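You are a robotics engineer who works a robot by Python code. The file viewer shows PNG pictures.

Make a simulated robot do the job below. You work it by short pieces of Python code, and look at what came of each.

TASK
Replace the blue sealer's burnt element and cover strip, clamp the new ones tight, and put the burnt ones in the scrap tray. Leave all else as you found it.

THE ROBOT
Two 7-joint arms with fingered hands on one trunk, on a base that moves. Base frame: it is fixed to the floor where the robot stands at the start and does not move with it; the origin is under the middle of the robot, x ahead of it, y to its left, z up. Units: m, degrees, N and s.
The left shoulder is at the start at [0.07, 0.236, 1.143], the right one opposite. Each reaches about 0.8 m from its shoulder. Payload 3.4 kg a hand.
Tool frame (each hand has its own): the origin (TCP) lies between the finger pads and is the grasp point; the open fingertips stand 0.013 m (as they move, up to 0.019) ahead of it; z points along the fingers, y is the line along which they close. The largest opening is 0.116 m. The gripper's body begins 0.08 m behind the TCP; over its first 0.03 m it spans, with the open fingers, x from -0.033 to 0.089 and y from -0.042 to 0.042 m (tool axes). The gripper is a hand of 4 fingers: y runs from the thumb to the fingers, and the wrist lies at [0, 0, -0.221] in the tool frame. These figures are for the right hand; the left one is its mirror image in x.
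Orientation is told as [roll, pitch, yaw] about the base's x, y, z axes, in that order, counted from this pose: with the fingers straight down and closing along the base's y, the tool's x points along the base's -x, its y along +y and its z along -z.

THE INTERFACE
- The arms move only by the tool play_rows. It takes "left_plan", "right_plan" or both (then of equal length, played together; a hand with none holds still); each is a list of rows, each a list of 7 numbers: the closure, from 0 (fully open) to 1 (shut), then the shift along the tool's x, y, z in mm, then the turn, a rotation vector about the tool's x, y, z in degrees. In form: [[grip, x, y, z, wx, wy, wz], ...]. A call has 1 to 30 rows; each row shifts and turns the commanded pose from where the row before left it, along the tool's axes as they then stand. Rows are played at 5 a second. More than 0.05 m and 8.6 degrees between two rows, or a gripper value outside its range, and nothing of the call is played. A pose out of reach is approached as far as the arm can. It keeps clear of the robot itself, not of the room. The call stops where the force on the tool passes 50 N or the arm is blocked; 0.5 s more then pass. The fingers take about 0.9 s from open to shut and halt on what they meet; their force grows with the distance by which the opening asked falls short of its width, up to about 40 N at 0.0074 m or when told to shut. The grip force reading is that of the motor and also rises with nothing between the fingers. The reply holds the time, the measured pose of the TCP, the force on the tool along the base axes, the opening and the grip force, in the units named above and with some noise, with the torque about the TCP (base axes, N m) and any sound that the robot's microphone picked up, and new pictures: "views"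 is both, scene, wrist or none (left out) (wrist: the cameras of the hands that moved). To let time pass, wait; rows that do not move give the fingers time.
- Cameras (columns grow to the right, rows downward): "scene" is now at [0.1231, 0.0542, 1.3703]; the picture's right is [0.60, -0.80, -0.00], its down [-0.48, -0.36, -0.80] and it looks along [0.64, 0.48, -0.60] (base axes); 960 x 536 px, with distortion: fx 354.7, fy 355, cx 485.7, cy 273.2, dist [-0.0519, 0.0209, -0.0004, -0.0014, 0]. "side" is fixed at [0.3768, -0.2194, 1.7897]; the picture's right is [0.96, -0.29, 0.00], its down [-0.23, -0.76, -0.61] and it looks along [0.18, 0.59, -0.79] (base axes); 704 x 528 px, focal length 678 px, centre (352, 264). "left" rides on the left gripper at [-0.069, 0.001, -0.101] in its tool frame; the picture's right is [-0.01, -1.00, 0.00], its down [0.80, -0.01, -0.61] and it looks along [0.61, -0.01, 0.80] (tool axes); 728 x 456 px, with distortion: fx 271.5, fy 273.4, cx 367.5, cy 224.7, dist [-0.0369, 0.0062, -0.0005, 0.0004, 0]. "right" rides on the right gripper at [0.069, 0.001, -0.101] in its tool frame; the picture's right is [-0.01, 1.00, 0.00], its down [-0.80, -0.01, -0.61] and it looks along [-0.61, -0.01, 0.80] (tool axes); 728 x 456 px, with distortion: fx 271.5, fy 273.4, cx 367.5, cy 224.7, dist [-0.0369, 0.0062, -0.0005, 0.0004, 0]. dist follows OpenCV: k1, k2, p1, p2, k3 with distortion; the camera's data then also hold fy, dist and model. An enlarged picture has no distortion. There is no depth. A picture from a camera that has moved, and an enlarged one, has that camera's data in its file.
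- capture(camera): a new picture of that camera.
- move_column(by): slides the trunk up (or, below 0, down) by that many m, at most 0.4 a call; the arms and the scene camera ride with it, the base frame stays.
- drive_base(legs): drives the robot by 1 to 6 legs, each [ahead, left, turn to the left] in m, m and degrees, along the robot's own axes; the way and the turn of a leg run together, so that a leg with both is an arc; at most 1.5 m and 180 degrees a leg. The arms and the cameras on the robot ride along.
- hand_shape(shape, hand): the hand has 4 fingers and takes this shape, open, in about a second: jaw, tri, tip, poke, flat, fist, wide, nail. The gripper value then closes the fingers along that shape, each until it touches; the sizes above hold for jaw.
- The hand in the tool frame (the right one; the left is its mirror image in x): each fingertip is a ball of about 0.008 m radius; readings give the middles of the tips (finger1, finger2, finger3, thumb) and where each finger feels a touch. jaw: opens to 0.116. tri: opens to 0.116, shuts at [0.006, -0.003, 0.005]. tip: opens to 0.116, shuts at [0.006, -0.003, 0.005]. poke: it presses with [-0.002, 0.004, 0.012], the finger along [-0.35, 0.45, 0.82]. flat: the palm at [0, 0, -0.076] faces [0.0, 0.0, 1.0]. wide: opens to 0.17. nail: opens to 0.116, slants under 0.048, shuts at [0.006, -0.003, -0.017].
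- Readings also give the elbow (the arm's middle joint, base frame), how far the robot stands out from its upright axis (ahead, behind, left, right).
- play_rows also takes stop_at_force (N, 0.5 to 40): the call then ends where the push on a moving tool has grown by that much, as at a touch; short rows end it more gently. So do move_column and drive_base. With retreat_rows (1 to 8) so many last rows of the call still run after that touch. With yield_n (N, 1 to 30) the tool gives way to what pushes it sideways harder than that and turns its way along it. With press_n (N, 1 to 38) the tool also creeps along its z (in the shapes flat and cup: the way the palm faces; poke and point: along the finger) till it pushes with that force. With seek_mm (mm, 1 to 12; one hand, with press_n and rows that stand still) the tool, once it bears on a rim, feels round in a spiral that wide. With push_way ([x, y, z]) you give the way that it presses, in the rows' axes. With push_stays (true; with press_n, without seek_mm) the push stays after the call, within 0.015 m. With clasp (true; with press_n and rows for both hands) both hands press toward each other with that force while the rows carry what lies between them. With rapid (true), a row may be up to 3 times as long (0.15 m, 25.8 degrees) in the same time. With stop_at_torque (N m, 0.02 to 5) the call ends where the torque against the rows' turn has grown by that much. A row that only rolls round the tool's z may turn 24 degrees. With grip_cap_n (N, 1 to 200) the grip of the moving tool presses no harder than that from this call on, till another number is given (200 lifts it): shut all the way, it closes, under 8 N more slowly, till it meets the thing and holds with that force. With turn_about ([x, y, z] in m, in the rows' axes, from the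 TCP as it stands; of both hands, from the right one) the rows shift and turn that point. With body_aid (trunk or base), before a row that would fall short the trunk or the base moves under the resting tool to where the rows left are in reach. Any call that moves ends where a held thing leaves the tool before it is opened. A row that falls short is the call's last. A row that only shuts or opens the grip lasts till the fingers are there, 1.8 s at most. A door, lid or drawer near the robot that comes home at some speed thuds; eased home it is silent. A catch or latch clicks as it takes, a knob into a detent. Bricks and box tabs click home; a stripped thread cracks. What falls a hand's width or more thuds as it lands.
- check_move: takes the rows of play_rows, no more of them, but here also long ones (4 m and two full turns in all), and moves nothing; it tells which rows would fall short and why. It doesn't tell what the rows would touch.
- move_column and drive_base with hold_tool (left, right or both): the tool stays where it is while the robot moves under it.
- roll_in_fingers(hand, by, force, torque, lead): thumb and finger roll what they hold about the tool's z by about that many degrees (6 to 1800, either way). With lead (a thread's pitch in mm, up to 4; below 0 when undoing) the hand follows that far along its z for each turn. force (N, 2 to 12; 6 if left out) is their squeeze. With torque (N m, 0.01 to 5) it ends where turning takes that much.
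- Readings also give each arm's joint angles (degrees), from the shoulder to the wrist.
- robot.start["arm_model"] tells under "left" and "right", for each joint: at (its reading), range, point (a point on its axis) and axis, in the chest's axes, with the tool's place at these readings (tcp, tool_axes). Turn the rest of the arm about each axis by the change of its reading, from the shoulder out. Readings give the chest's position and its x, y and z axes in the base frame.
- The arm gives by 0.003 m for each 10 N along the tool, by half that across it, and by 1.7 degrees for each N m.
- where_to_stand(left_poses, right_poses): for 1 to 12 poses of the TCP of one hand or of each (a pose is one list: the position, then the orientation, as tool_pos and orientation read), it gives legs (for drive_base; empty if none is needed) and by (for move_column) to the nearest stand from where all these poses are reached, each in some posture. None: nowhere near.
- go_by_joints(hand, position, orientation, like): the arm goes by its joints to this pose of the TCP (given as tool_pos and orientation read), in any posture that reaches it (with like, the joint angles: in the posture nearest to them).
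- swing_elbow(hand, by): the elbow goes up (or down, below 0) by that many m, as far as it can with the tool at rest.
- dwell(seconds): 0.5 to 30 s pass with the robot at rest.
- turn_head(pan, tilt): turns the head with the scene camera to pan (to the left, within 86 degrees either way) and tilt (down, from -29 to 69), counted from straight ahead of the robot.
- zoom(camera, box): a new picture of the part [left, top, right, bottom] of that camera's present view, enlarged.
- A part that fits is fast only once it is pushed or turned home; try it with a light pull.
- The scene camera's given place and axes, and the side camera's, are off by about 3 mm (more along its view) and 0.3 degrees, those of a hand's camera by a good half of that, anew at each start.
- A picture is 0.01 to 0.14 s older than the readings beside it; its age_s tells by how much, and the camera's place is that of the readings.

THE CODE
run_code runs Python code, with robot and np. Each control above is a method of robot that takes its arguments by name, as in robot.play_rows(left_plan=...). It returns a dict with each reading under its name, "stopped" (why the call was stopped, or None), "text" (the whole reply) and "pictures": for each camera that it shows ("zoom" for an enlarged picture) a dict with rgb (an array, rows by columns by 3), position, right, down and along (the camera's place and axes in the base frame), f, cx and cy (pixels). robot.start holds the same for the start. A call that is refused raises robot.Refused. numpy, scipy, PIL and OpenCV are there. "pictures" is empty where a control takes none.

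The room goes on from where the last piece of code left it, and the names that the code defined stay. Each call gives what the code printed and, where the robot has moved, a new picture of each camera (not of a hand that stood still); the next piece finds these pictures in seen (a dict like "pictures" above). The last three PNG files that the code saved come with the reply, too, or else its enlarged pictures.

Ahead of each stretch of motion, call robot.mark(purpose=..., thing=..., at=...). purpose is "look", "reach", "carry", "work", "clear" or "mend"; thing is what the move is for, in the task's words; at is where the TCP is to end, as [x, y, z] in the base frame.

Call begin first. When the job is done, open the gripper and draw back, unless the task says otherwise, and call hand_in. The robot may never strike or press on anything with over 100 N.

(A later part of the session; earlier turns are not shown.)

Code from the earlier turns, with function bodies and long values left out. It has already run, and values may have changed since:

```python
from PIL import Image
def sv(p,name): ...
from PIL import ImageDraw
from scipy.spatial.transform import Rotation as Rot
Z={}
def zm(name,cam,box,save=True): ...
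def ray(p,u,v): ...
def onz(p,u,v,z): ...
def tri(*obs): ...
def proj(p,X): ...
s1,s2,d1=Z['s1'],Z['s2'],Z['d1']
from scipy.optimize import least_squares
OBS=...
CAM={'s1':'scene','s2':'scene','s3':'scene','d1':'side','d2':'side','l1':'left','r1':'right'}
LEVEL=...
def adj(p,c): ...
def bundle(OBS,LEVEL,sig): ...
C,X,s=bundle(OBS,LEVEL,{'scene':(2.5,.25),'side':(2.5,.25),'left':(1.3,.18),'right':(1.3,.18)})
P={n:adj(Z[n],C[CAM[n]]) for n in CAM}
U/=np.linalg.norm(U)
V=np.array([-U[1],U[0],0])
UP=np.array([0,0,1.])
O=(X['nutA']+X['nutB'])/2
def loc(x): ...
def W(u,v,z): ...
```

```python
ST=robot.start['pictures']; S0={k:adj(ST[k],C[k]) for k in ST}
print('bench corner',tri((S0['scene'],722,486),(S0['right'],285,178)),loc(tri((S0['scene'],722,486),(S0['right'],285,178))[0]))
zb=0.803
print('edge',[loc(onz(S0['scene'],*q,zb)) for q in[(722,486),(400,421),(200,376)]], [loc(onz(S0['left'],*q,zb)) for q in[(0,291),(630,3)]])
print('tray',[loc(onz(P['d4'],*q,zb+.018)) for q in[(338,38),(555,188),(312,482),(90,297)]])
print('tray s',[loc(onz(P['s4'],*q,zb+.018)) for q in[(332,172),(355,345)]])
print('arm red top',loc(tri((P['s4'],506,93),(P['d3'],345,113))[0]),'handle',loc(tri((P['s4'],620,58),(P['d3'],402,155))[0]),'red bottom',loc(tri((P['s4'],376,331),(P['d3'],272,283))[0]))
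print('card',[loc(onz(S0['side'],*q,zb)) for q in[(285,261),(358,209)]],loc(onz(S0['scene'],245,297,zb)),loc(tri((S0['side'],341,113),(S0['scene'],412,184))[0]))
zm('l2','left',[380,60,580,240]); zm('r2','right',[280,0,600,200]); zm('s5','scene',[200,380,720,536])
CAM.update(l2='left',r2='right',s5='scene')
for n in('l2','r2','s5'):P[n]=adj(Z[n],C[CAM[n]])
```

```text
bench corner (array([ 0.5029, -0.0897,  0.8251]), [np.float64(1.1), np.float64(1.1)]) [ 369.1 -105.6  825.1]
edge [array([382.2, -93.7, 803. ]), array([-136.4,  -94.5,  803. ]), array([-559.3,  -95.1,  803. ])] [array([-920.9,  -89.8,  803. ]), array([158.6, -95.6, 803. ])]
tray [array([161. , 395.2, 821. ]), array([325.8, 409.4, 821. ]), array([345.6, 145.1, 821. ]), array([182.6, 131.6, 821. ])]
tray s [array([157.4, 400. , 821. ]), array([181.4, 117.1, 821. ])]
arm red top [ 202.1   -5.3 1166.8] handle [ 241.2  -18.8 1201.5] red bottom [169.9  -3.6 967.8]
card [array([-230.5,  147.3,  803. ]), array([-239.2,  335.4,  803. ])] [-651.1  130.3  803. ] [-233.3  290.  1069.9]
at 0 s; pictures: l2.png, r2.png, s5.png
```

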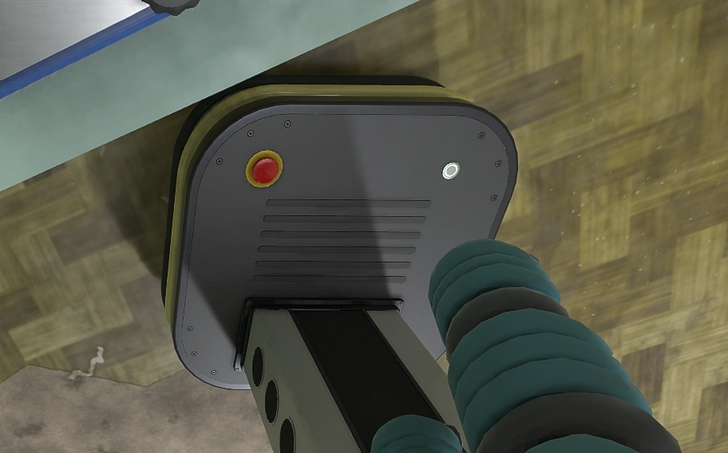

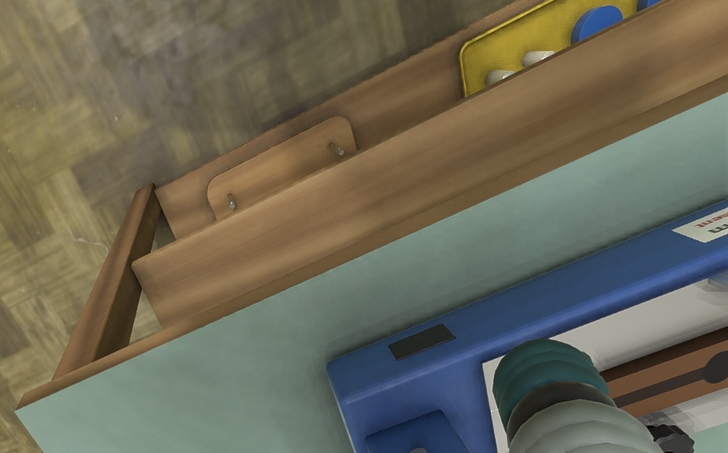

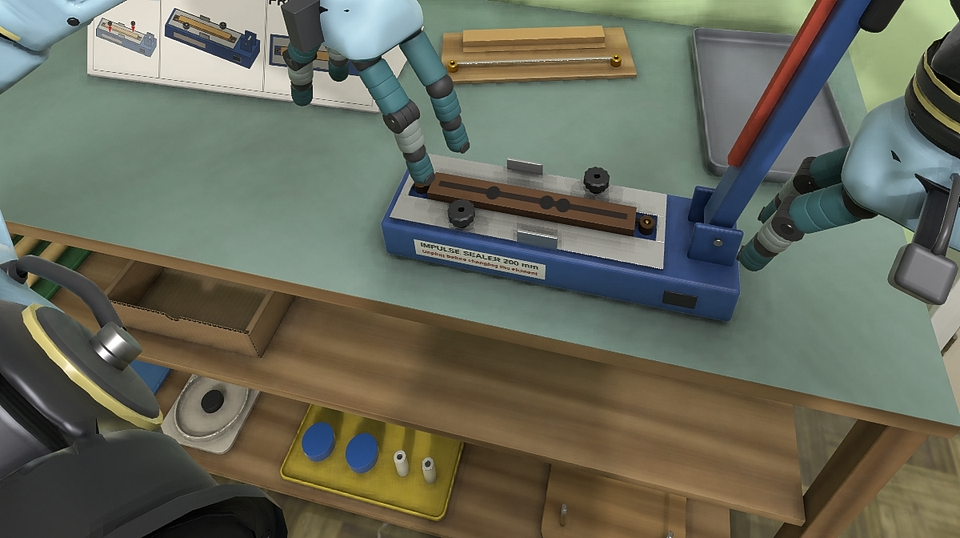

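```python
print(loc(tri((P['r2'],462,47),(P['s5'],443,519))[0]),loc(tri((P['r2'],132,262),(P['s5'],803,525))[0]))
for z in(0.1,0.15,0.2,0.25):
    pts=[onz(P['l2'],*q,z) for q in[(330,76),(260,76),(215,92),(190,116),(175,150),(165,230),(162,300)]]
    print(z,np.round(np.array(pts)[:,:2],3).tolist(), max(p@V for p in pts))
print('edge dist',O@V-0.0945)
YAW=np.degrees(np.arctan2(U[1],U[0]))
nc=(X['ncFL']+X['ncNL']+X['ncFR']+X['ncNR'])/4; ne=(X['neL']+X['neR'])/2
YC=np.degrees(np.arctan2(*(X['ncFR']+X['ncNR']-X['ncFL']-X['ncNL'])[[1,0]])); YE=np.degrees(np.arctan2(*(X['neR']-X['neL'])[[1,0]]))
print(YAW,YC,YE,nc,ne)
poses=[list(W(-60,-34,880))+[0,0,YAW],list(W(60,34,880))+[0,0,YAW],list(W(0,0,870))+[0,0,YAW],list(nc)+[0,0,YC],list(ne)+[0,0,YE],list(W(240,250,825))+[0,0,25]]
poses=[[float(a) for a in p] for p in poses]
print(robot.where_to_stand(left_poses=poses)['text'])
print(robot.where_to_stand(left_poses=poses[:5])['text'])
```

```text
[-131.6  -62.3   87.3] [341.2 -79.3 478.2]
0.1 [[0.218, 0.007], [0.217, 0.105], [0.196, 0.165], [0.164, 0.197], [0.116, 0.214], [-0.008, 0.219], [-0.133, 0.213]] 0.24681455817722864
0.15 [[0.227, 0.024], [0.226, 0.117], [0.206, 0.174], [0.176, 0.205], [0.13, 0.221], [0.012, 0.225], [-0.106, 0.22]] 0.2600141074015135
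0.2 [[0.236, 0.041], [0.236, 0.129], [0.217, 0.184], [0.187, 0.213], [0.144, 0.228], [0.032, 0.232], [-0.08, 0.227]] 0.2732136566257983
0.25 [[0.245, 0.058], [0.245, 0.142], [0.227, 0.193], [0.199, 0.221], [0.159, 0.236], [0.053, 0.239], [-0.054, 0.234]] 0.2864132058500831
edge dist 0.43202788434567363
-65.5919421925842 -49.70179475367989 -50.062301240813085 [0.7202 0.4863 0.8235] [0.6729 0.4498 0.8216]
legs: [[0.15, 0.075, 0.0], [0.0, 0.0, -60.0]]
by: -0.3
legs: [[0.075, 0.225, 0.0], [0.0, 0.0, -15.0]]
by: -0.2
at 0 s; pictures: scene, side
```

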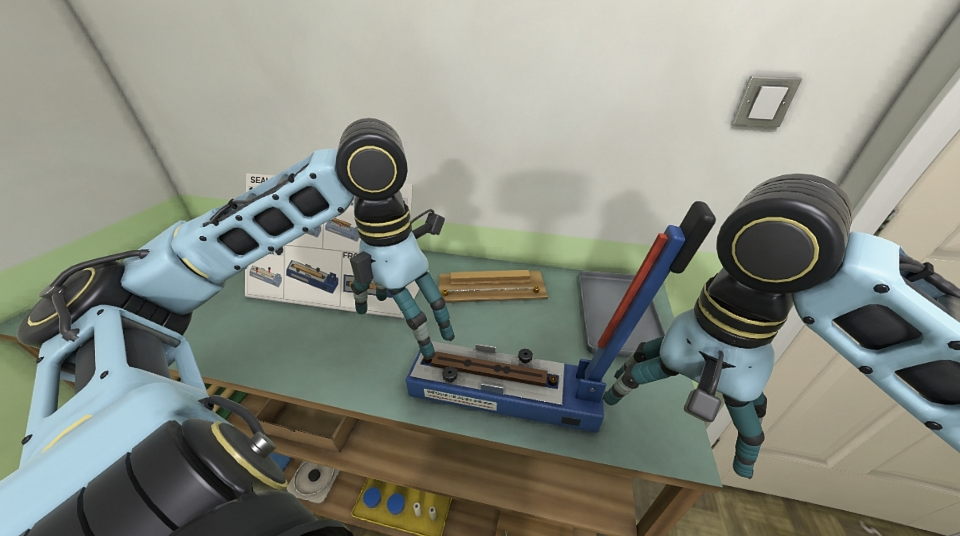

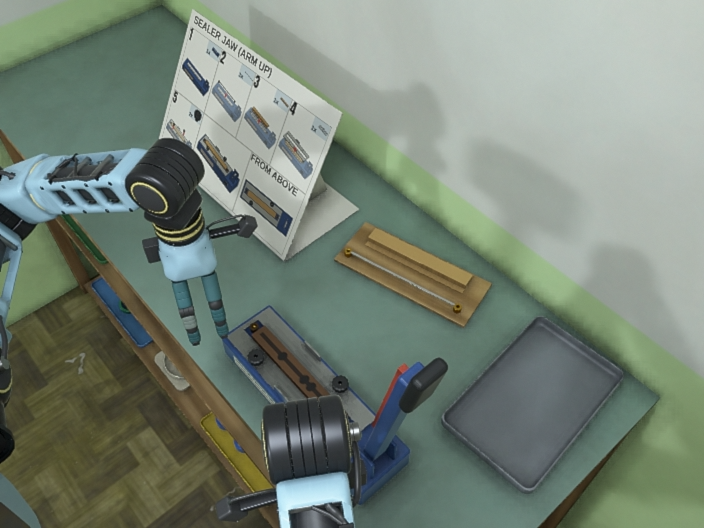

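```python
AM=robot.start['arm_model']
R0=np.diag([-1.,1,-1])
def Rori(o): return Rot.from_euler('xyz',o,degrees=True).as_matrix()@R0
def fk(h,q):
    m=AM[h];R=np.eye(3);t=np.zeros(3);pts=[]
    for i in range(7):
        a=np.array(m['axis'][i]);p=np.array(m['point'][i]);pts.append(R@p+t)
        Ri=Rot.from_rotvec(a/np.linalg.norm(a)*np.radians(q[i]-m['at'][i])).as_matrix()
        t=R@(p-Ri@p)+t;R=R@Ri
    return R@np.array(m['tcp'])+t,R@np.array(m['tool_axes']).T,np.array(pts)
def ik(h,pos,R,base,q0=None):
    bx,by,hd,cz=base;Rb=Rot.from_euler('z',hd,degrees=True).as_matrix();c=np.array([bx,by,cz])+Rb@[0.0033,0.001,0]
    p=Rb.T@(np.array(pos)-c);Rt=Rb.T@R;rg=np.array(AM[h]['range']);mid=rg.mean(1);hw=(rg[:,1]-rg[:,0])/2
    def f(q):
        a,b,_=fk(h,q);return np.r_[(a-p)*1000,Rot.from_matrix(b@Rt.T).as_rotvec()*200,0.5*((q-mid)/hw)**6]
    q0=np.clip(AM[h]['at'] if q0 is None else q0,rg[:,0]+1,rg[:,1]-1)
    s=least_squares(f,q0,bounds=(rg[:,0],rg[:,1]));_,_,pts=fk(h,s.x)
    return s.x,np.linalg.norm(s.fun[:6]),(Rb@pts.T).T+c
T={'nutA':(W(-60,-34,883),24.4),'nutA up':(W(-60,-34,930),24.4),'nutB':(W(60,34,883),24.4),'mid':(W(0,0,872),YAW),'mid up':(W(0,0,930),YAW),'eyeL':(W(-112,0,872),YAW),'park':(W(-210,20,825),24.4),'ncov':(nc,YC),'neye':(X['neL'],YE),'trayC':(W(280,270,825),29),'trayE':(W(225,160,825),29)}
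for su,sv_,hd,cz in[(-20,-220,-15,1.14),(-20,-220,-15,1.08),(0,-210,-20,1.12)]:
    Rb=Rot.from_euler('z',hd,degrees=True).as_matrix();b=W(su,sv_,0)-Rb@[0.07,0.236,0]
    print('stand',b,loc(b),hd,cz)
    for k,(p,y) in T.items():
        q,e,pts=ik('left',p,Rori([0,0,y]),(b[0],b[1],hd,cz));print('  ',k,np.round(q),round(e,1),'elbow',loc(pts[3]))
```

```text
stand [0.1093 0.0076 0.    ] [ 117.9 -423.9    0. ] -15 1.14
   nutA [ 10. 147. -54. 144. 124. -33. 126.] 27.5 elbow [-162.1 -128.9 1357.2]
   nutA up [ -57.   46.   72.  144.   88. -115.  144.] 29.6 elbow [-272.8 -188.6 1039.2]
   nutB [-30.  75.  26. 137.  78. -96. 168.] 0.0 elbow [-230.   -55.5 1076.2]
   mid [ -47.   55.   44.  144.   71. -104.   65.] 6.0 elbow [-257.8 -140.  1029.6]
   mid up [ -44.   60.   55.  144.   85. -112.   70.] 9.2 elbow [-255.4 -114.2 1047.6]
   eyeL [ 65. 138. -89. 142.  89. -66.  44.] 0.0 elbow [-283.2 -219.8 1217.3]
   park [ 35. 136. -90. 124. 106. -36. 109.] 0.0 elbow [-245.9 -164.9 1286.2]
   ncov [ 74.  65. -86.  41.  93. -78.  31.] 0.0 elbow [-115.    35.4 1104.4]
   neye [-29.  76.  27.  75.  79. -84.  34.] 0.0 elbow [-229.1  -52.8 1080.2]
   trayC [ 74.   9.  -8.  11.  10. -86. 127.] 1.2 elbow [ 122.2   11.8 1095.7]
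   trayE [  47.   43.  -44.   86.   59. -100.  162.] 0.0 elbow [ -43.5   20.5 1009.2]
stand [0.1093 0.0076 0.    ] [ 117.9 -423.9    0. ] -15 1.08
   nutA [ -59.   48.   76.  144.   92. -115.  145.] 28.9 elbow [-276.5 -183.9  990.5]
   nutA up [ 51. 147. -51. 144. 125. -75. 132.] 21.9 elbow [-248.8 -235.6 1231.1]
   nutB [ -38.   81.   45.  137.   90. -100.  170.] 0.0 elbow [-229.3  -45.1 1049.9]
   mid [ -44.   61.   56.  144.   85. -112.   70.] 9.1 elbow [-255.3 -113.4  988.4]
   mid up [ -52.   67.   75.  144.  100. -114.   75.] 2.0 elbow [-258.9  -96.8 1025.9]
   eyeL [ 85. 141. -85. 143.  94. -89.  42.] 0.0 elbow [-292.3 -245.8 1098.4]
   park [ 61. 145. -90. 127. 100. -63. 109.] 0.0 elbow [-274.  -246.2 1180.4]
   ncov [ 87.  68. -94.  46.  94. -84.  33.] 0.0 elbow [-127.2   32.9 1072.4]
   neye [-34.  77.  41.  78.  78. -93.  35.] 0.0 elbow [-232.9  -54.  1031.4]
   trayC [ 88.  22. -96.  26.  95. -85. 138.] 0.0 elbow [  90.9   32.  1068.4]
   trayE [ 100.   52. -110.   89.   97.  -78.  169.] 0.0 elbow [ -53.8   51.9 1105.5]
stand [0.1088 0.0055 0.    ] [ 119.6 -425.2    0. ] -20 1.12
   nutA [ 40. 147. -73. 144. 113. -54. 127.] 31.9 elbow [-214.  -183.9 1290.2]
   nutA up [ 66. 147. -72. 144. 111. -80. 132.] 31.1 elbow [-256.3 -227.1 1216.5]
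   nutB [ -45.   65.   48.  140.   79. -103.  165.] 0.0 elbow [-220.2  -67.5 1040.2]
   mid [ -51.   47.   57.  144.   76. -110.   61.] 15.4 elbow [-239.1 -144.5 1003.3]
   mid up [ -53.   54.   71.  144.   91. -115.   67.] 15.1 elbow [-242.3 -117.6 1031.4]
   eyeL [ 70. 147. -90. 142.  92. -72.  39.] 6.9 elbow [-263.3 -232.5 1193.6]
   park [ 26. 143. -93. 124. 125. -29.  93.] 0.0 elbow [-194.5 -144.4 1302.7]
   ncov [ 74.  76. -85.  49.  94. -80.  32.] 0.0 elbow [-121.5   35.3 1097.9]
   neye [ 55. 104. -80.  78. 104. -69.  32.] 0.0 elbow [-213.7  -39.9 1146.5]
   trayC [ 84.  36. -95.  41.  93. -81. 145.] 0.0 elbow [  68.9   55.2 1093.2]
   trayE [  44.   54.  -41.   93.   65. -100.  165.] 0.0 elbow [ -50.7   35.7 1008.3]
at 0 s; pictures: none, as the robot has not moved
```

```python
T={'nutA':(W(-60,-34,883),12),'nutA up':(W(-60,-34,925),12),'nutB':(W(60,34,883),12),'mid':(W(0,0,872),YAW),'mid up':(W(0,0,925),YAW),'eyeL':(W(-112,0,872),YAW),'park':(W(-200,40,825),12),'ncov':(nc,YC),'neye':(X['neL'],YE),'trayC':(W(222,250,825),29),'trayE':(W(285,160,825),29)}
for su,sv_,hd,cz in[(-106,-365,0,1.142),(-30,-265,-12,1.14),(-30,-265,-12,1.08),(-60,-255,-12,1.12)]:
    Rb=Rot.from_euler('z',hd,degrees=True).as_matrix();b=W(su,sv_,0)-Rb@[0.07,0.236,0]
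    print('stand',b,loc(b),hd,cz)
    for k,(p,y) in T.items():
        q,e,pts=ik('left',p,Rori([0,0,y]),(b[0],b[1],hd,cz));print('  ',k,np.round(q),round(e,1),'elbow',loc(pts[3]))
```

```text
stand [ 0.0004 -0.0002  0.    ] [  80.  -526.3    0. ] 0 1.142
   nutA [ 83.  81. -90. 121.  86. -85. 142.] 0.0 elbow [-319.  -191.8 1134.8]
   nutA up [ 97.  82. -97. 121.  91. -90. 142.] 0.0 elbow [-320.  -193.  1148.1]
   nutB [  92.   52. -100.   95.   91.  -82.  145.] 0.0 elbow [-206.1 -108.8 1145.9]
   mid [ 88.  66. -97. 109.  87. -82.  67.] 0.0 elbow [-266.5 -142.  1135.6]
   mid up [ 101.   67. -102.  110.   93.  -87.   67.] 0.0 elbow [-268.3 -144.  1162.3]
   eyeL [ 76.  85. -85. 113.  86. -83.  52.] 0.0 elbow [-331.1 -208.1 1133.8]
   park [ 55.  88. -71.  97.  87. -75. 111.] 0.0 elbow [-338.  -218.9 1129.1]
   ncov [ 73.  23. -18.  11.  23. -68.  21.] 84.7 elbow [ -89.8  -93.9 1096.4]
   neye [ 72.  31. -12.  11.  21. -80.  12.] 25.3 elbow [-129.9  -94.6 1096.3]
   trayC [ 77.   2. -61.  11.  58. -66. 128.] 84.7 elbow [  22.3 -125.2 1097.1]
   trayE [ 75.  -9. -27.  11.  23. -74. 133.] 55.3 elbow [  56.7 -146.8 1097.8]
stand [ 0.0753 -0.0084  0.    ] [ 118.4 -461.4    0. ] -12 1.14
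   nutA [ -53.   48.   56.  144.   72. -106.  131.] 0.0 elbow [-278.6 -232.8 1029.5]
   nutA up [ -55.   53.   66.  144.   82. -110.  134.] 1.1 elbow [-283.4 -215.3 1048.2]
   nutB [ 72.  88. -79. 126.  85. -85. 153.] 0.0 elbow [-224.5  -71.4 1133.8]
   mid [-43.  67.  39. 136.  74. -98.  66.] 0.0 elbow [-264.6 -147.8 1059.9]
   mid up [ -45.   71.   52.  137.   84. -103.   68.] 0.0 elbow [-264.5 -136.2 1080. ]
   eyeL [ -53.   45.   59.  134.   70. -105.   39.] 0.0 elbow [-276.9 -246.5 1022.7]
   park [ 52. 123. -87. 114.  97. -55. 104.] 0.0 elbow [-284.2 -197.4 1218.2]
   ncov [ 70.  41. -12.  11.  24. -82.  15.] 16.2 elbow [ -45.8    6.1 1095.9]
   neye [ 65.  80. -80.  58.  94. -76.  29.] 0.0 elbow [-201.   -51.7 1114.6]
   trayC [ 74.  12. -13.  12.  16. -86. 122.] 0.4 elbow [  89.6  -20.9 1095.2]
   trayE [ 62.  24. -51.  56.  54. -96. 152.] 0.0 elbow [  40.   -21.  1033.8]
stand [ 0.0753 -0.0084  0.    ] [ 118.4 -461.4    0. ] -12 1.08
   nutA [ -56.   55.   71.  144.   87. -111.  135.] 0.3 elbow [-285.2 -208.9  997.3]
   nutA up [ -58.   60.   82.  142.   96. -115.  139.] 0.0 elbow [-286.6 -191.8 1017.2]
   nutB [ 95.  88. -91. 126.  93. -94. 153.] 0.0 elbow [-225.1  -71.9 1084.2]
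   mid [ -45.   71.   53.  137.   86. -104.   69.] 0.0 elbow [-264.3 -134.5 1022.7]
   mid up [ -47.   76.   65.  135.   96. -109.   71.] 0.0 elbow [-260.6 -120.8 1044.1]
   eyeL [ -57.   51.   73.  134.   81. -111.   43.] 0.0 elbow [-286.1 -227.9  990. ]
   park [ 68. 128. -86. 117.  96. -72. 103.] 0.0 elbow [-296.5 -234.5 1137.3]
   ncov [ 78.  42. -21.  11.  29. -89.  15.] 11.6 elbow [ -46.     9.2 1063.8]
   neye [ 81.  83. -88.  62.  92. -84.  30.] 0.0 elbow [-209.7  -57.5 1073.1]
   trayC [ 88.  25. -96.  28.  95. -85. 134.] 0.0 elbow [  52.6   -2.4 1068.8]
   trayE [  96.   30. -109.   60.  103.  -79.  159.] 0.0 elbow [  28.5    3.6 1097.8]
stand [0.072  0.0231 0.    ] [  88.4 -451.4    0. ] -12 1.12
   nutA [ -47.   56.   52.  144.   78. -109.  140.] 8.8 elbow [-302.8 -182.7 1015.6]
   nutA up [ -47.   60.   62.  144.   88. -113.  144.] 8.3 elbow [-304.1 -165.  1033.6]
   nutB [ 89.  82. -93. 126.  88. -87. 158.] 0.0 elbow [-234.6  -43.  1118.9]
   mid [-39.  75.  36. 138.  80. -96.  75.] 0.0 elbow [-284.3 -106.7 1065.8]
   mid up [ -40.   79.   49.  138.   90. -102.   76.] 0.0 elbow [-282.   -97.8 1084.2]
   eyeL [ -54.   49.   60.  138.   74. -107.   48.] 0.0 elbow [-310.2 -217.9 1014.7]
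   park [ 58. 124. -87. 121.  94. -61. 110.] 0.0 elbow [-319.3 -200.3 1191.2]
   ncov [ 73.  38. -13.  11.  23. -86.  17.] 6.8 elbow [ -62.2   17.9 1084.9]
   neye [ 70.  83. -82.  67.  92. -78.  36.] 0.0 elbow [-238.1  -46.7 1103.2]
   trayC [ 77.   9. -15.  11.  17. -87. 125.] 1.8 elbow [  73.5  -16.5 1085.3]
   trayE [ 66.  19. -53.  52.  55. -96. 154.] 0.0 elbow [  34.5  -12.9 1029.3]
at 0 s; pictures: none, as the robot has not moved
```

```python
LAST={'r':robot.start}
def rd(r,show=True):
    LAST['r']=r
    if show:
        keys=['clock','left_tool_pos','left_orientation','left_contact_force','left_ft_torque','left_finger_gap','left_grasp_force','left_fingertips','left_joint angles']
        lines=[l for l in r['text'].split('\n') if not l.startswith(('right_','trunk','robot x','stands','chest','head','left_elbow','left_shape'))]
        print(' | '.join(lines))
    return r
def pose(r=None):
    r=r or LAST['r']; return np.array(r['left_tool_pos']),Rori(r['left_orientation'])
def yawR(y): return Rori([0,0,y])
def rows_from(p,R,ps,Rs,gs):
    rows=[]
    for p2,R2,g in zip(ps,Rs,gs):
        d=R.T@(p2-p)*1000;w=np.degrees(Rot.from_matrix(R.T@R2).as_rotvec())
        rows.append([float(np.clip(g,0,1))]+[float(a) for a in d]+[float(a) for a in w]);p,R=p2,R2
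    return rows
def plan(wps,g0,step=35,astep=7.5,start=None,ease=2.0,endstep=None):
    # wps: list of (pos,R,grip); corners rounded, speed eased at both ends
    p,R=start or pose(); Ps=[p]+[np.array(w[0]) for w in wps]; Rs=[R]+[w[1] for w in wps]; Gs=[g0]+[w[2] for w in wps]
    rv=[Rot.from_matrix(r@R.T).as_rotvec() for r in Rs]
    K=np.array([np.r_[a*1000/step,np.degrees(b)/astep,g] for a,b,g in zip(Ps,rv,Gs)])
    def seglen(D): return np.maximum(np.linalg.norm(D[:,:3],axis=1),np.linalg.norm(D[:,3:6],axis=1))
    pts=[K[0]]
    for i in range(1,len(K)-1):
        a,b,c=K[i-1],K[i],K[i+1];la=seglen((b-a)[None])[0];lc=seglen((c-b)[None])[0]
        rr=min(0.4*la,0.4*lc,1.2);s=b+(a-b)*rr/max(la,1e-9);e=b+(c-b)*rr/max(lc,1e-9)
        for t in np.linspace(0,1,9): pts.append((1-t)**2*s+2*t*(1-t)*b+t*t*e)
    pts.append(K[-1]);pts=np.array(pts);s=np.r_[0,np.cumsum(seglen(np.diff(pts,axis=0))+1e-9)];L=s[-1]
    n=1
    while True:
        i=np.arange(n)+0.5;v=np.minimum(1,np.minimum(i/ease,(n-i)/ease))
        if v.sum()>=L:break
        n+=1
    ss=np.cumsum(v)/v.sum()*L
    Q=np.array([np.interp(ss,s,pts[:,j]) for j in range(7)]).T
    return rows_from(p,R,Q[:,:3]*step/1000,[Rot.from_rotvec(np.radians(q*astep)).as_matrix()@R for q in Q[:,3:6]],Q[:,6])
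G={'g':0.0}
def go(wps,step=35,astep=7.5,start=None,ease=2.0,tail=0,show=True,**kw):
    rows=plan(wps,G['g'],step,astep,start,ease)+[[wps[-1][2],0,0,0,0,0,0]]*tail
    while rows:
        r=robot.play_rows(left_plan=rows[:30],views='none',**kw);rows=rows[30:]
        if r['stopped']: print('STOPPED',r['stopped']);break
    G['g']=wps[-1][2]
    return rd(r,show)
def mark(p,t,at): robot.mark(purpose=p,thing=t,at=[float(a) for a in at])
def tips(r=None):
    r=r or LAST['r'];p,R=pose(r);return p+np.array(r['left_fingertips'])@R.T
YN=15.0
tgt=W(-60,-34,935)
mark('reach','front clamp nut',tgt)
r=rd(robot.hand_shape(shape='tip',hand='left'))
r=go([(tgt,yawR(YN),0.55)])
```

```text
clock: 0.9 | left_tool_pos: [0.3381, 0.3611, 1.0309] | left_orientation: [-0.2, 0.1, -0.1] | left_contact_force: [-0.7, -0.3, 0.3] | left_ft_torque: [-0.04, 0.05, 0.0] | left_finger_gap: 0.1158 | left_grasp_force: 0.1 | left_fingertips: [[-0.0185, 0.0664, 0.005], [0.0187, 0.0657, 0.0052], [0.0198, -0.0656, 0.0049], [-0.0192, -0.0657, 0.0046]] | left_joint angles: [11.6, 84.0, 13.5, 126.3, 100.6, -113.6, 128.4]
clock: 3.6 | left_tool_pos: [0.3893, 0.3304, 0.9356] | left_orientation: [0.3, 0.0, 14.9] | left_contact_force: [-0.8, 0.4, -0.2] | left_ft_torque: [-0.01, -0.01, -0.03] | left_finger_gap: 0.0517 | left_grasp_force: 0.0 | left_fingertips: [[-0.0187, 0.0339, 0.0048], [0.0193, 0.0343, 0.0048], [0.0194, -0.0342, 0.0052], [-0.0189, -0.0339, 0.0047]] | left_joint angles: [-22.4, 113.0, 16.7, 122.2, 104.2, -73.0, 142.9] | left joints allow a turn about the tool's z of: [310.0, -30.0]
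at 4 s; pictures: scene, left, side
```

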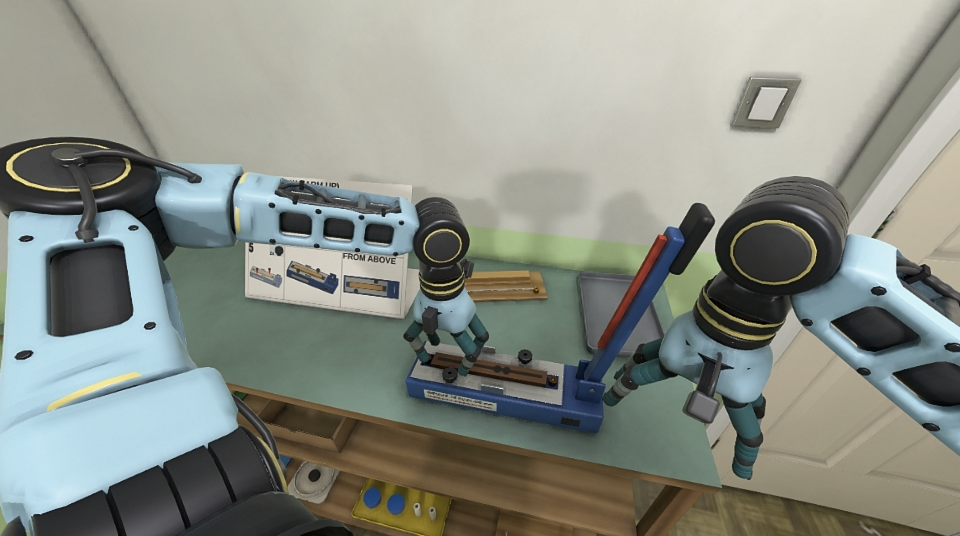

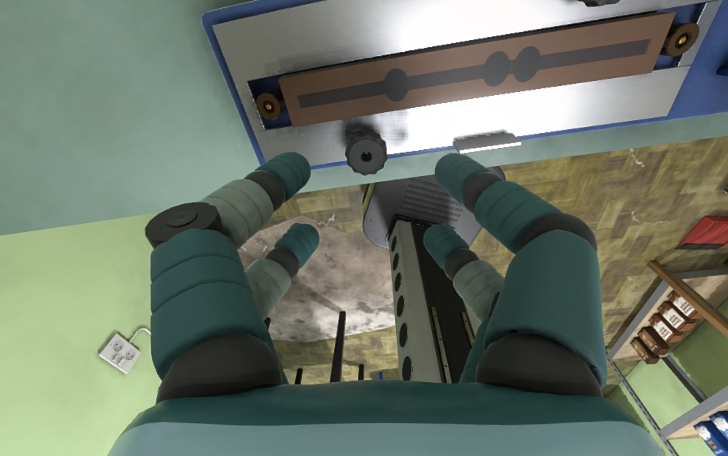

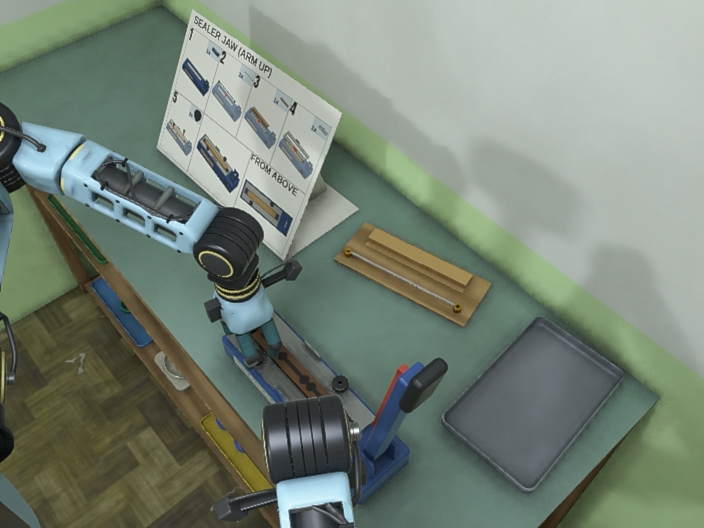

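```python
print(r['text']); print(r.keys())
zm('l3','left',[260,70,480,208]); zm('s6','scene',[385,290,525,400]); zm('l4','left',[120,130,360,400])
import inspect
print([m for m in dir(robot) if not m.startswith('_')])
```

```text
clock: 3.6
left_tool_pos: [0.3893, 0.3304, 0.9356]
left_orientation: [0.3, 0.0, 14.9]
left_contact_force: [-0.8, 0.4, -0.2]
left_ft_torque: [-0.01, -0.01, -0.03]
left_finger_gap: 0.0517
left_grasp_force: 0.0
left_shape: tip
left_fingertips: [[-0.0187, 0.0339, 0.0048], [0.0193, 0.0343, 0.0048], [0.0194, -0.0342, 0.0052], [-0.0189, -0.0339, 0.0047]]
left_joint angles: [-22.4, 113.0, 16.7, 122.2, 104.2, -73.0, 142.9]
left_elbow: [0.1376, 0.4871, 1.242]
right_tool_pos: [0.4106, 0.0184, 1.0307]
right_orientation: [-0.1, 0.1, 0.0]
right_contact_force: [-0.4, 0.3, -0.4]
right_ft_torque: [-0.04, 0.0, 0.01]
right_finger_gap: 0.1157
right_grasp_force: 0.1
right_shape: jaw
right_fingertips: [[0.0193, 0.0658, 0.0048], [-0.0201, 0.0661, 0.0044], [-0.0193, -0.0659, 0.0049], [0.0189, -0.0658, 0.0048]]
right_joint angles: [83.7, 8.9, -64.2, 93.9, 84.9, -115.1, -7.5]
right_elbow: [0.3433, -0.2524, 1.127]
left joints allow a turn about the tool's z of: [310.0, -30.0]
trunk travel left (down, up): [-0.65, 0.29]
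robot x, y, heading: [0.0003, 0.0008, -0.2]
stands out: [0.484, 0.263, 0.562, 0.315]
chest position: [0.0026, 0.0018, 1.1454]
chest axes: [[1.0, 0.0, -0.0025], [0.0, 1.0, -0.0013], [0.0025, 0.0013, 1.0]]
head pan, tilt: [36.8, 36.4]
dict_keys(['stopped', 'text', 'clock', 'left_tool_pos', 'left_orientation', 'left_contact_force', 'left_ft_torque', 'left_finger_gap', 'left_grasp_force', 'left_shape', 'left_fingertips', 'left_joint angles', 'left_elbow', 'right_tool_pos', 'right_orientation', 'right_contact_force', 'right_ft_torque', 'right_finger_gap', 'right_grasp_force', 'right_shape', 'right_fingertips', 'right_joint angles', 'right_elbow', "left joints allow a turn about the tool's z of", 'trunk travel left (down, up)', 'robot x, y, heading', 'stands out', 'chest position', 'chest axes', 'head pan, tilt', 'pictures'])
['Refused', 'start']
at 4 s; pictures: l3.png, s6.png, l4.png
```

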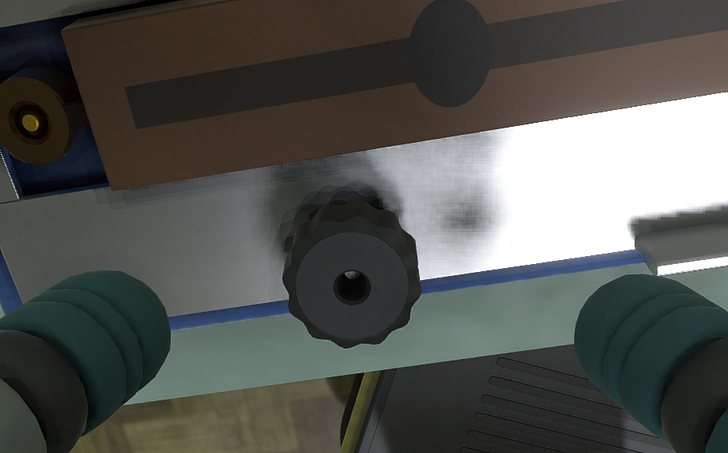

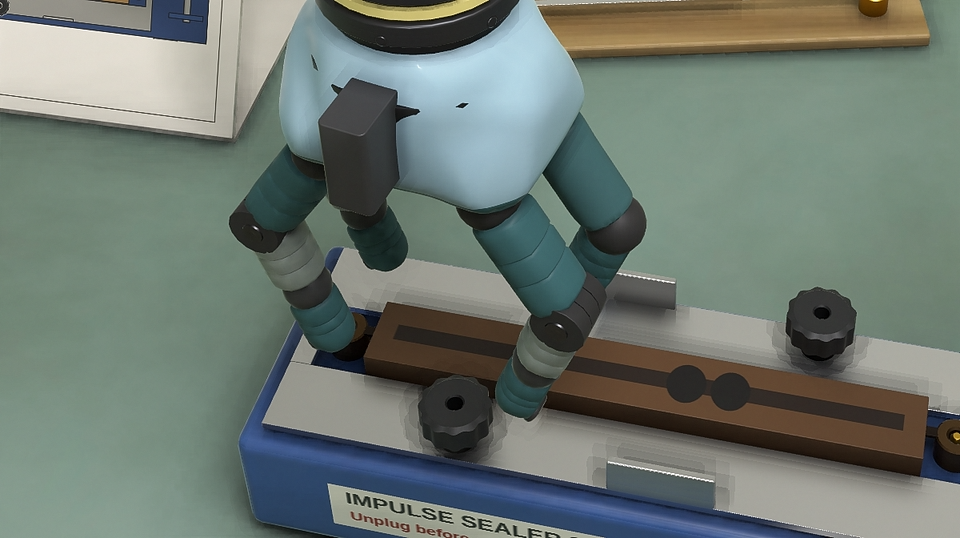

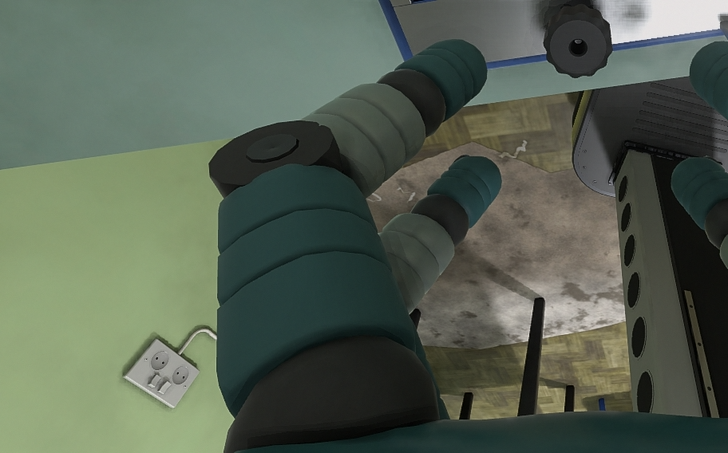

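```python
zm('s7','scene',[512,342,540,370]); CAM.update(s7='scene',s6='scene',l3='left')
for n in('s7','s6','l3'):P[n]=adj(Z[n],C[CAM[n]])
def draw(p,polys,name,scale=1):
    im=Image.fromarray(p['rgb']).convert('RGB')
    if scale!=1: im=im.resize((im.width*scale,im.height*scale),Image.LANCZOS)
    d=ImageDraw.Draw(im)
    for pts,col in polys:
        q=[tuple((proj(p,x)+0.5)*scale-0.5) for x in pts]
        if len(q)==1: d.line([(q[0][0]-5,q[0][1]),(q[0][0]+5,q[0][1])],fill=col);d.line([(q[0][0],q[0][1]-5),(q[0][0],q[0][1]+5)],fill=col)
        else: d.line(q,fill=col)
    im.save(name)
def circ(c,r): return [np.array(c)+r*np.array([np.cos(a),np.sin(a),0]) for a in np.linspace(0,2*np.pi,49)]
def ball(p,c,r):
    d=np.array(c)-p['position'];d/=np.linalg.norm(d);a=np.cross(d,UP);a/=np.linalg.norm(a);b=np.cross(d,a)
    return [np.array(c)+r*(a*np.cos(t)+b*np.sin(t)) for t in np.linspace(0,2*np.pi,49)]
draw(P['s7'],[(circ(W(59.8,33.8,881),.013),'red'),(circ(W(59.8,33.8,873),.013),'yellow'),(circ(W(59.8,33.8,862.4),.007),'cyan')],'a.png')
zm('s8','scene',[410,335,490,385],False);P['s8']=adj(Z['s8'],C['scene'])
draw(P['s8'],[(ball(P['s8'],t,.008),'red') for t in tips()],'b.png')
draw(P['l3'],[(ball(P['l3'],t,.008),'red') for t in tips()]+[(circ(W(-59.8,-33.8,881),.013),'yellow'),(circ(X['eyeL'],.007),'yellow'),([X['cNL']],'yellow'),([X['cFL']],'yellow'),([X['sp1']],'yellow')],'c.png')
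```

```text
at 4 s; pictures: a.png, b.png, c.png
```

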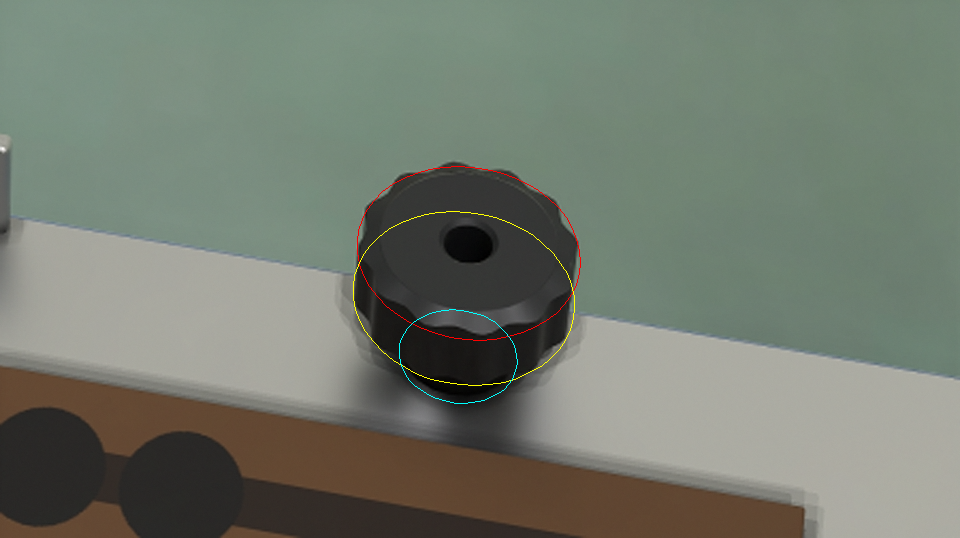

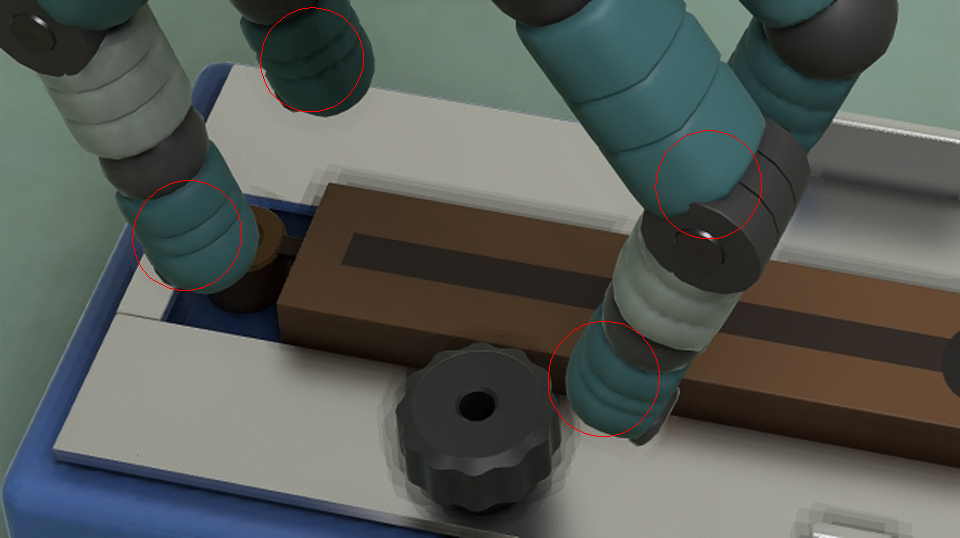

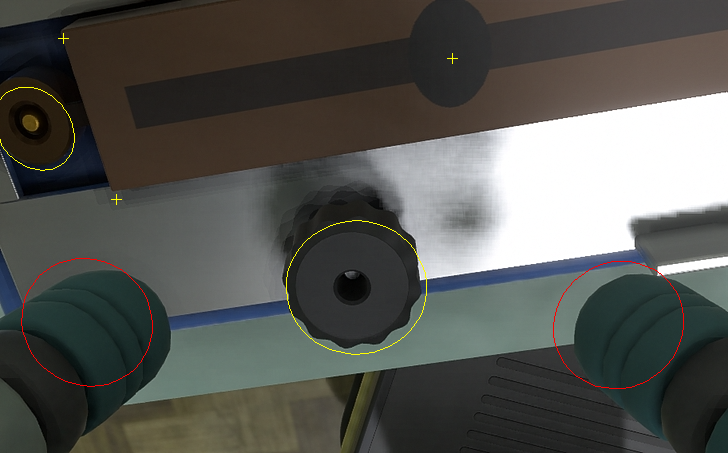

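```python
GRP={n:CAM[n]+'0' for n in('s1','s2','s3','s4','l1','r1','d1','d2','d3','d4')}
GRP.update(l3='left1',s6='scene1',s8='scene1',s7='scene1');CAM.update(s8='scene')
def adjc(p,c):
    B=np.array([p['right'],p['down'],p['along']]).T
    return adj(p,np.r_[B@c[:3],B@c[3:]])
FIX=[]  # (picture,u,v,point,sigma px)
t=tips()
FIX+=[('s8',205,240,t[1],4),('s8',324.5,65.5,t[0],4),('s8',620,381,t[2],4),('l3',107.5,332,t[0],4),('l3',637.5,336,t[3],4)]
OBS['nutA']+=[('l3',352,287),('s8',476.5,404.5)];OBS['eyeL']+=[('l3',31,120)];OBS['cNL']+=[('l3',110,190),('s8',279,303)];OBS['cFL']+=[('l3',62,30),('s8',329,184)]
OBS['dNL']+=[('l3',135,129),('s8',341,264)];OBS['dFL']+=[('l3',125,86),('s8',357,234)];OBS['sp1']+=[('l3',450,52)];OBS['tNL']+=[('l3',658,268)];OBS['fNL']+=[('s8',54,451)]
SIG={'scene':(np.array([2,2,3.5]),.25),'side':(np.array([2,2,3.5]),.25),'left':(np.array([1.3,1.3,2]),.15),'right':(np.array([1.3,1.3,2]),.15)}
def bundle2():
    cams=list(SIG);names=list(OBS);used=sorted({n for k in OBS for n,_,_ in OBS[k]}|{f[0] for f in FIX});grps=sorted({GRP[n] for n in used if CAM[n]!='side'})
    X0=np.array([X[k] if k in X else tri(*[(Z[n],u,v) for n,u,v in OBS[k]])[0] for k in names]);nc_=6*len(cams);ng=6*len(grps)
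    def un(x):
        C={c:x[6*i:6*i+6] for i,c in enumerate(cams)};Gp={g:x[nc_+6*i:nc_+6*i+6] for i,g in enumerate(grps)}
        return C,Gp,{n:adjc(Z[n],C[CAM[n]]+Gp.get(GRP[n],0)) for n in used},x[nc_+ng:].reshape(-1,3)/1000
    def res(x):
        C,Gp,PP_,XX=un(x);r=[]
        for k,xx in zip(names,XX):
            for n,u,v in OBS[k]: r+=list((proj(PP_[n],xx)-[u,v])/1.2)
        for n,u,v,xx,sg in FIX: r+=list((proj(PP_[n],xx)-[u,v])/sg)
        for c in cams: r+=list(C[c][:3]/SIG[c][0])+list(C[c][3:]/SIG[c][1])
        for g in grps: r+=list(Gp[g][:3]/0.3)+list(Gp[g][3:]/0.08)
        for g in LEVEL:
            z=np.array([XX[names.index(k),2] for k in g]);r+=list((z-z.mean())/0.0002)
        return np.array(r)
    s=least_squares(res,np.r_[np.zeros(nc_+ng),X0.ravel()*1000],loss='soft_l1',f_scale=2,max_nfev=40)
    C,Gp,PP_,XX=un(s.x);return C,Gp,PP_,dict(zip(names,XX)),s
CC,Gp,PB,X2,s=bundle2()
print(CC,Gp,s.cost)
for k in X2: print(k,loc(X2[k]),np.round((X2[k]-X[k])*1000,1))
for n,u,v,xx,sg in FIX: print(n,proj(PB[n],xx)-[u,v])
```

```text
{'scene': array([-2.1946, -0.5061, -0.2399,  0.1158, -0.0266,  0.0073]), 'side': array([ 0.5565, -1.5072,  1.5495,  0.3238,  0.0608, -0.1128]), 'left': array([-2.7253, -1.5595,  0.5676,  0.0029, -0.2756, -0.0175]), 'right': array([-1.0734, -0.0377, -0.247 , -0.0374,  0.0653, -0.0729])} {'left0': array([-0.236 , -0.0427,  0.0635, -0.0006, -0.0962, -0.0085]), 'left1': array([ 0.1219, -0.0286, -0.0507,  0.0014,  0.025 ,  0.0036]), 'right0': array([-0.053 , -0.002 , -0.0055, -0.0106,  0.0183, -0.0203]), 'scene0': array([-0.0302, -0.0135,  0.0136,  0.0083, -0.003 , -0.0134]), 'scene1': array([-0.0131,  0.0022, -0.0153,  0.0033,  0.0002,  0.0142])} 39.991465352967616
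nutA [-62.9 -31.9 880.4] [ 0.5  3.7 -2.2]
nutB [ 57.4  36.1 880.3] [ 1.1  3.1 -2.2]
sp1 [-40.9   2.3 869.4] [ 0.6  3.4 -2.2]
sp2 [ 13.2   2.4 869.4] [ 0.8  3.2 -2.2]
sp3 [ 29.5   2.2 869.4] [ 0.9  3.1 -2.2]
cNL [-104.7  -11.1  869.4] [ 0.7  4.  -2.2]
cFL [-104.7   15.6  869.2] [ 0.6  3.7 -2.3]
dNL [-97.1  -1.2 869.5] [ 0.6  3.7 -2.1]
dFL [-96.7   5.8 869.4] [ 0.6  3.6 -2.2]
eyeL [-115.8    2.5  867.1] [ 0.7  4.  -2.8]
tFL [-36.4  44.2 875.1] [ 1.   3.7 -2.5]
tFR [  0.9  44.3 875.2] [ 1.1  3.4 -2.5]
tNL [ -6.3 -39.4 875.1] [ 0.8  3.3 -2.5]
tNR [ 30.9 -38.9 875.2] [ 0.8  3.1 -2.5]
fNL [-133.9  -40.4  859.8] [ 0.4  4.1 -2.7]
fNR [128.4 -40.4 859.8] [ 1.1  2.6 -2.7]
pin [172.  -22.6 888. ] [ 1.9  2.5 -3.3]
neL [-164.2  245.1  819.5] [ 1.4  4.7 -2.1]
neR [ 54.1 305.6 819.5] [ 1.9  3.7 -2.1]
ncFL [-170.6  318.8  821.5] [ 1.7  4.9 -2. ]
ncNL [-163.3  293.1  821.5] [ 1.5  4.8 -2. ]
ncFR [ 25.9 374.8 821.5] [ 2.2  4.  -2. ]
ncNR [ 32.8 348.5 821.5] [ 2.1  3.9 -2. ]
nfNL [-161.2  284.5  807.9] [ 1.5  4.8 -2.1]
nfNR [ 35.9 340.9 807.8] [ 2.1  3.9 -2.1]
s8 [-3.4271 -0.5038]
s8 [ 1.256  -1.8505]
s8 [-1.807   1.4592]
l3 [-0.0959 -1.5328]
l3 [ 0.7188 -2.1941]
at 4 s; pictures: none, as the robot has not moved
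```

```python
def adopt(X2):
    global X,U,V,O,YAW
    X=X2;U=X['fNR']-X['fNL'];U[2]=0;U/=np.linalg.norm(U);V=np.array([-U[1],U[0],0]);O=(X['nutA']+X['nutB'])/2;O[2]=0;YAW=np.degrees(np.arctan2(U[1],U[0]))
adopt(X2);print(O,YAW,loc(X['nutA']),loc(X['nutB']))
PP=np.array([-0.019,0,0.005])
def Rn(yaw,tilt=5.): return yawR(yaw)@Rot.from_euler('y',tilt,degrees=True).as_matrix()
print('x axis',Rn(20)[:,0])
def at(pt,R,pp=None): return np.array(pt)-R@(PP if pp is None else pp)
R=Rn(22); pa=X['nutA']-UP*0.003
mark('reach','front clamp nut',at(pa,R))
r=go([(at(pa+UP*0.025,R),R,0.62),(at(pa,R),R,0.62)],step=20,tail=1)
print([loc(t) for t in tips()])
def cap(name,cam,box,grp=None,save=True):
    zm(name,cam,box,save);CAM[name]=cam;GRP[name]=grp or name;P[name]=adjc(Z[name],CC[cam]);return P[name]
def capat(name,cam,pt,half,save=True,grp=None):
    p=adjc(robot.capture(camera=cam)['pictures'][cam],CC[cam]);u,v=proj(p,pt);h,w=p['rgb'].shape[:2];hv=half*h/w
    u=np.clip(u,half,w-half);v=np.clip(v,hv,h-hv)
    return cap(name,cam,[u-half,v-hv,u+half,v+hv],grp,save)
p=capat('l5','left',pa,110,False);q=capat('s9','scene',pa,50,False)
for pp_,n in((p,'a.png'),(q,'b.png')): draw(pp_,[(ball(pp_,t,.008),'red') for t in tips()]+[(circ(X['nutA']-UP*.001,.013),'yellow'),([X['nutA']],'yellow')],n)
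```

```text
[0.4473 0.2935 0.    ] -65.58931264123672 [-60.2 -34.  880.4] [ 60.2  34.  880.3]
x axis [-0.9361 -0.3407  0.0872]
clock: 5.2 | left_tool_pos: [0.3748, 0.3266, 0.8834] | left_orientation: [0.0, 4.8, 22.3] | left_contact_force: [0.4, -0.2, -0.5] | left_ft_torque: [-0.01, 0.02, 0.01] | left_finger_gap: 0.0439 | left_grasp_force: 0.1 | left_fingertips: [[-0.0198, 0.0297, 0.0051], [0.0187, 0.0304, 0.0057], [0.019, -0.0305, 0.0057], [-0.019, -0.0296, 0.0048]] | left_joint angles: [-31.3, 114.2, 15.4, 120.7, 104.1, -66.7, 148.7] | left joints allow a turn about the tool's z of: [320.0, -40.0]
[array([-89.1, -32. , 876.7]), array([-91.2, -70.4, 879.3]), array([-30.4, -72.9, 879.3]), array([-29.9, -34.9, 877. ])]
at 5 s; pictures: scene, left, side, a.png, b.png
```

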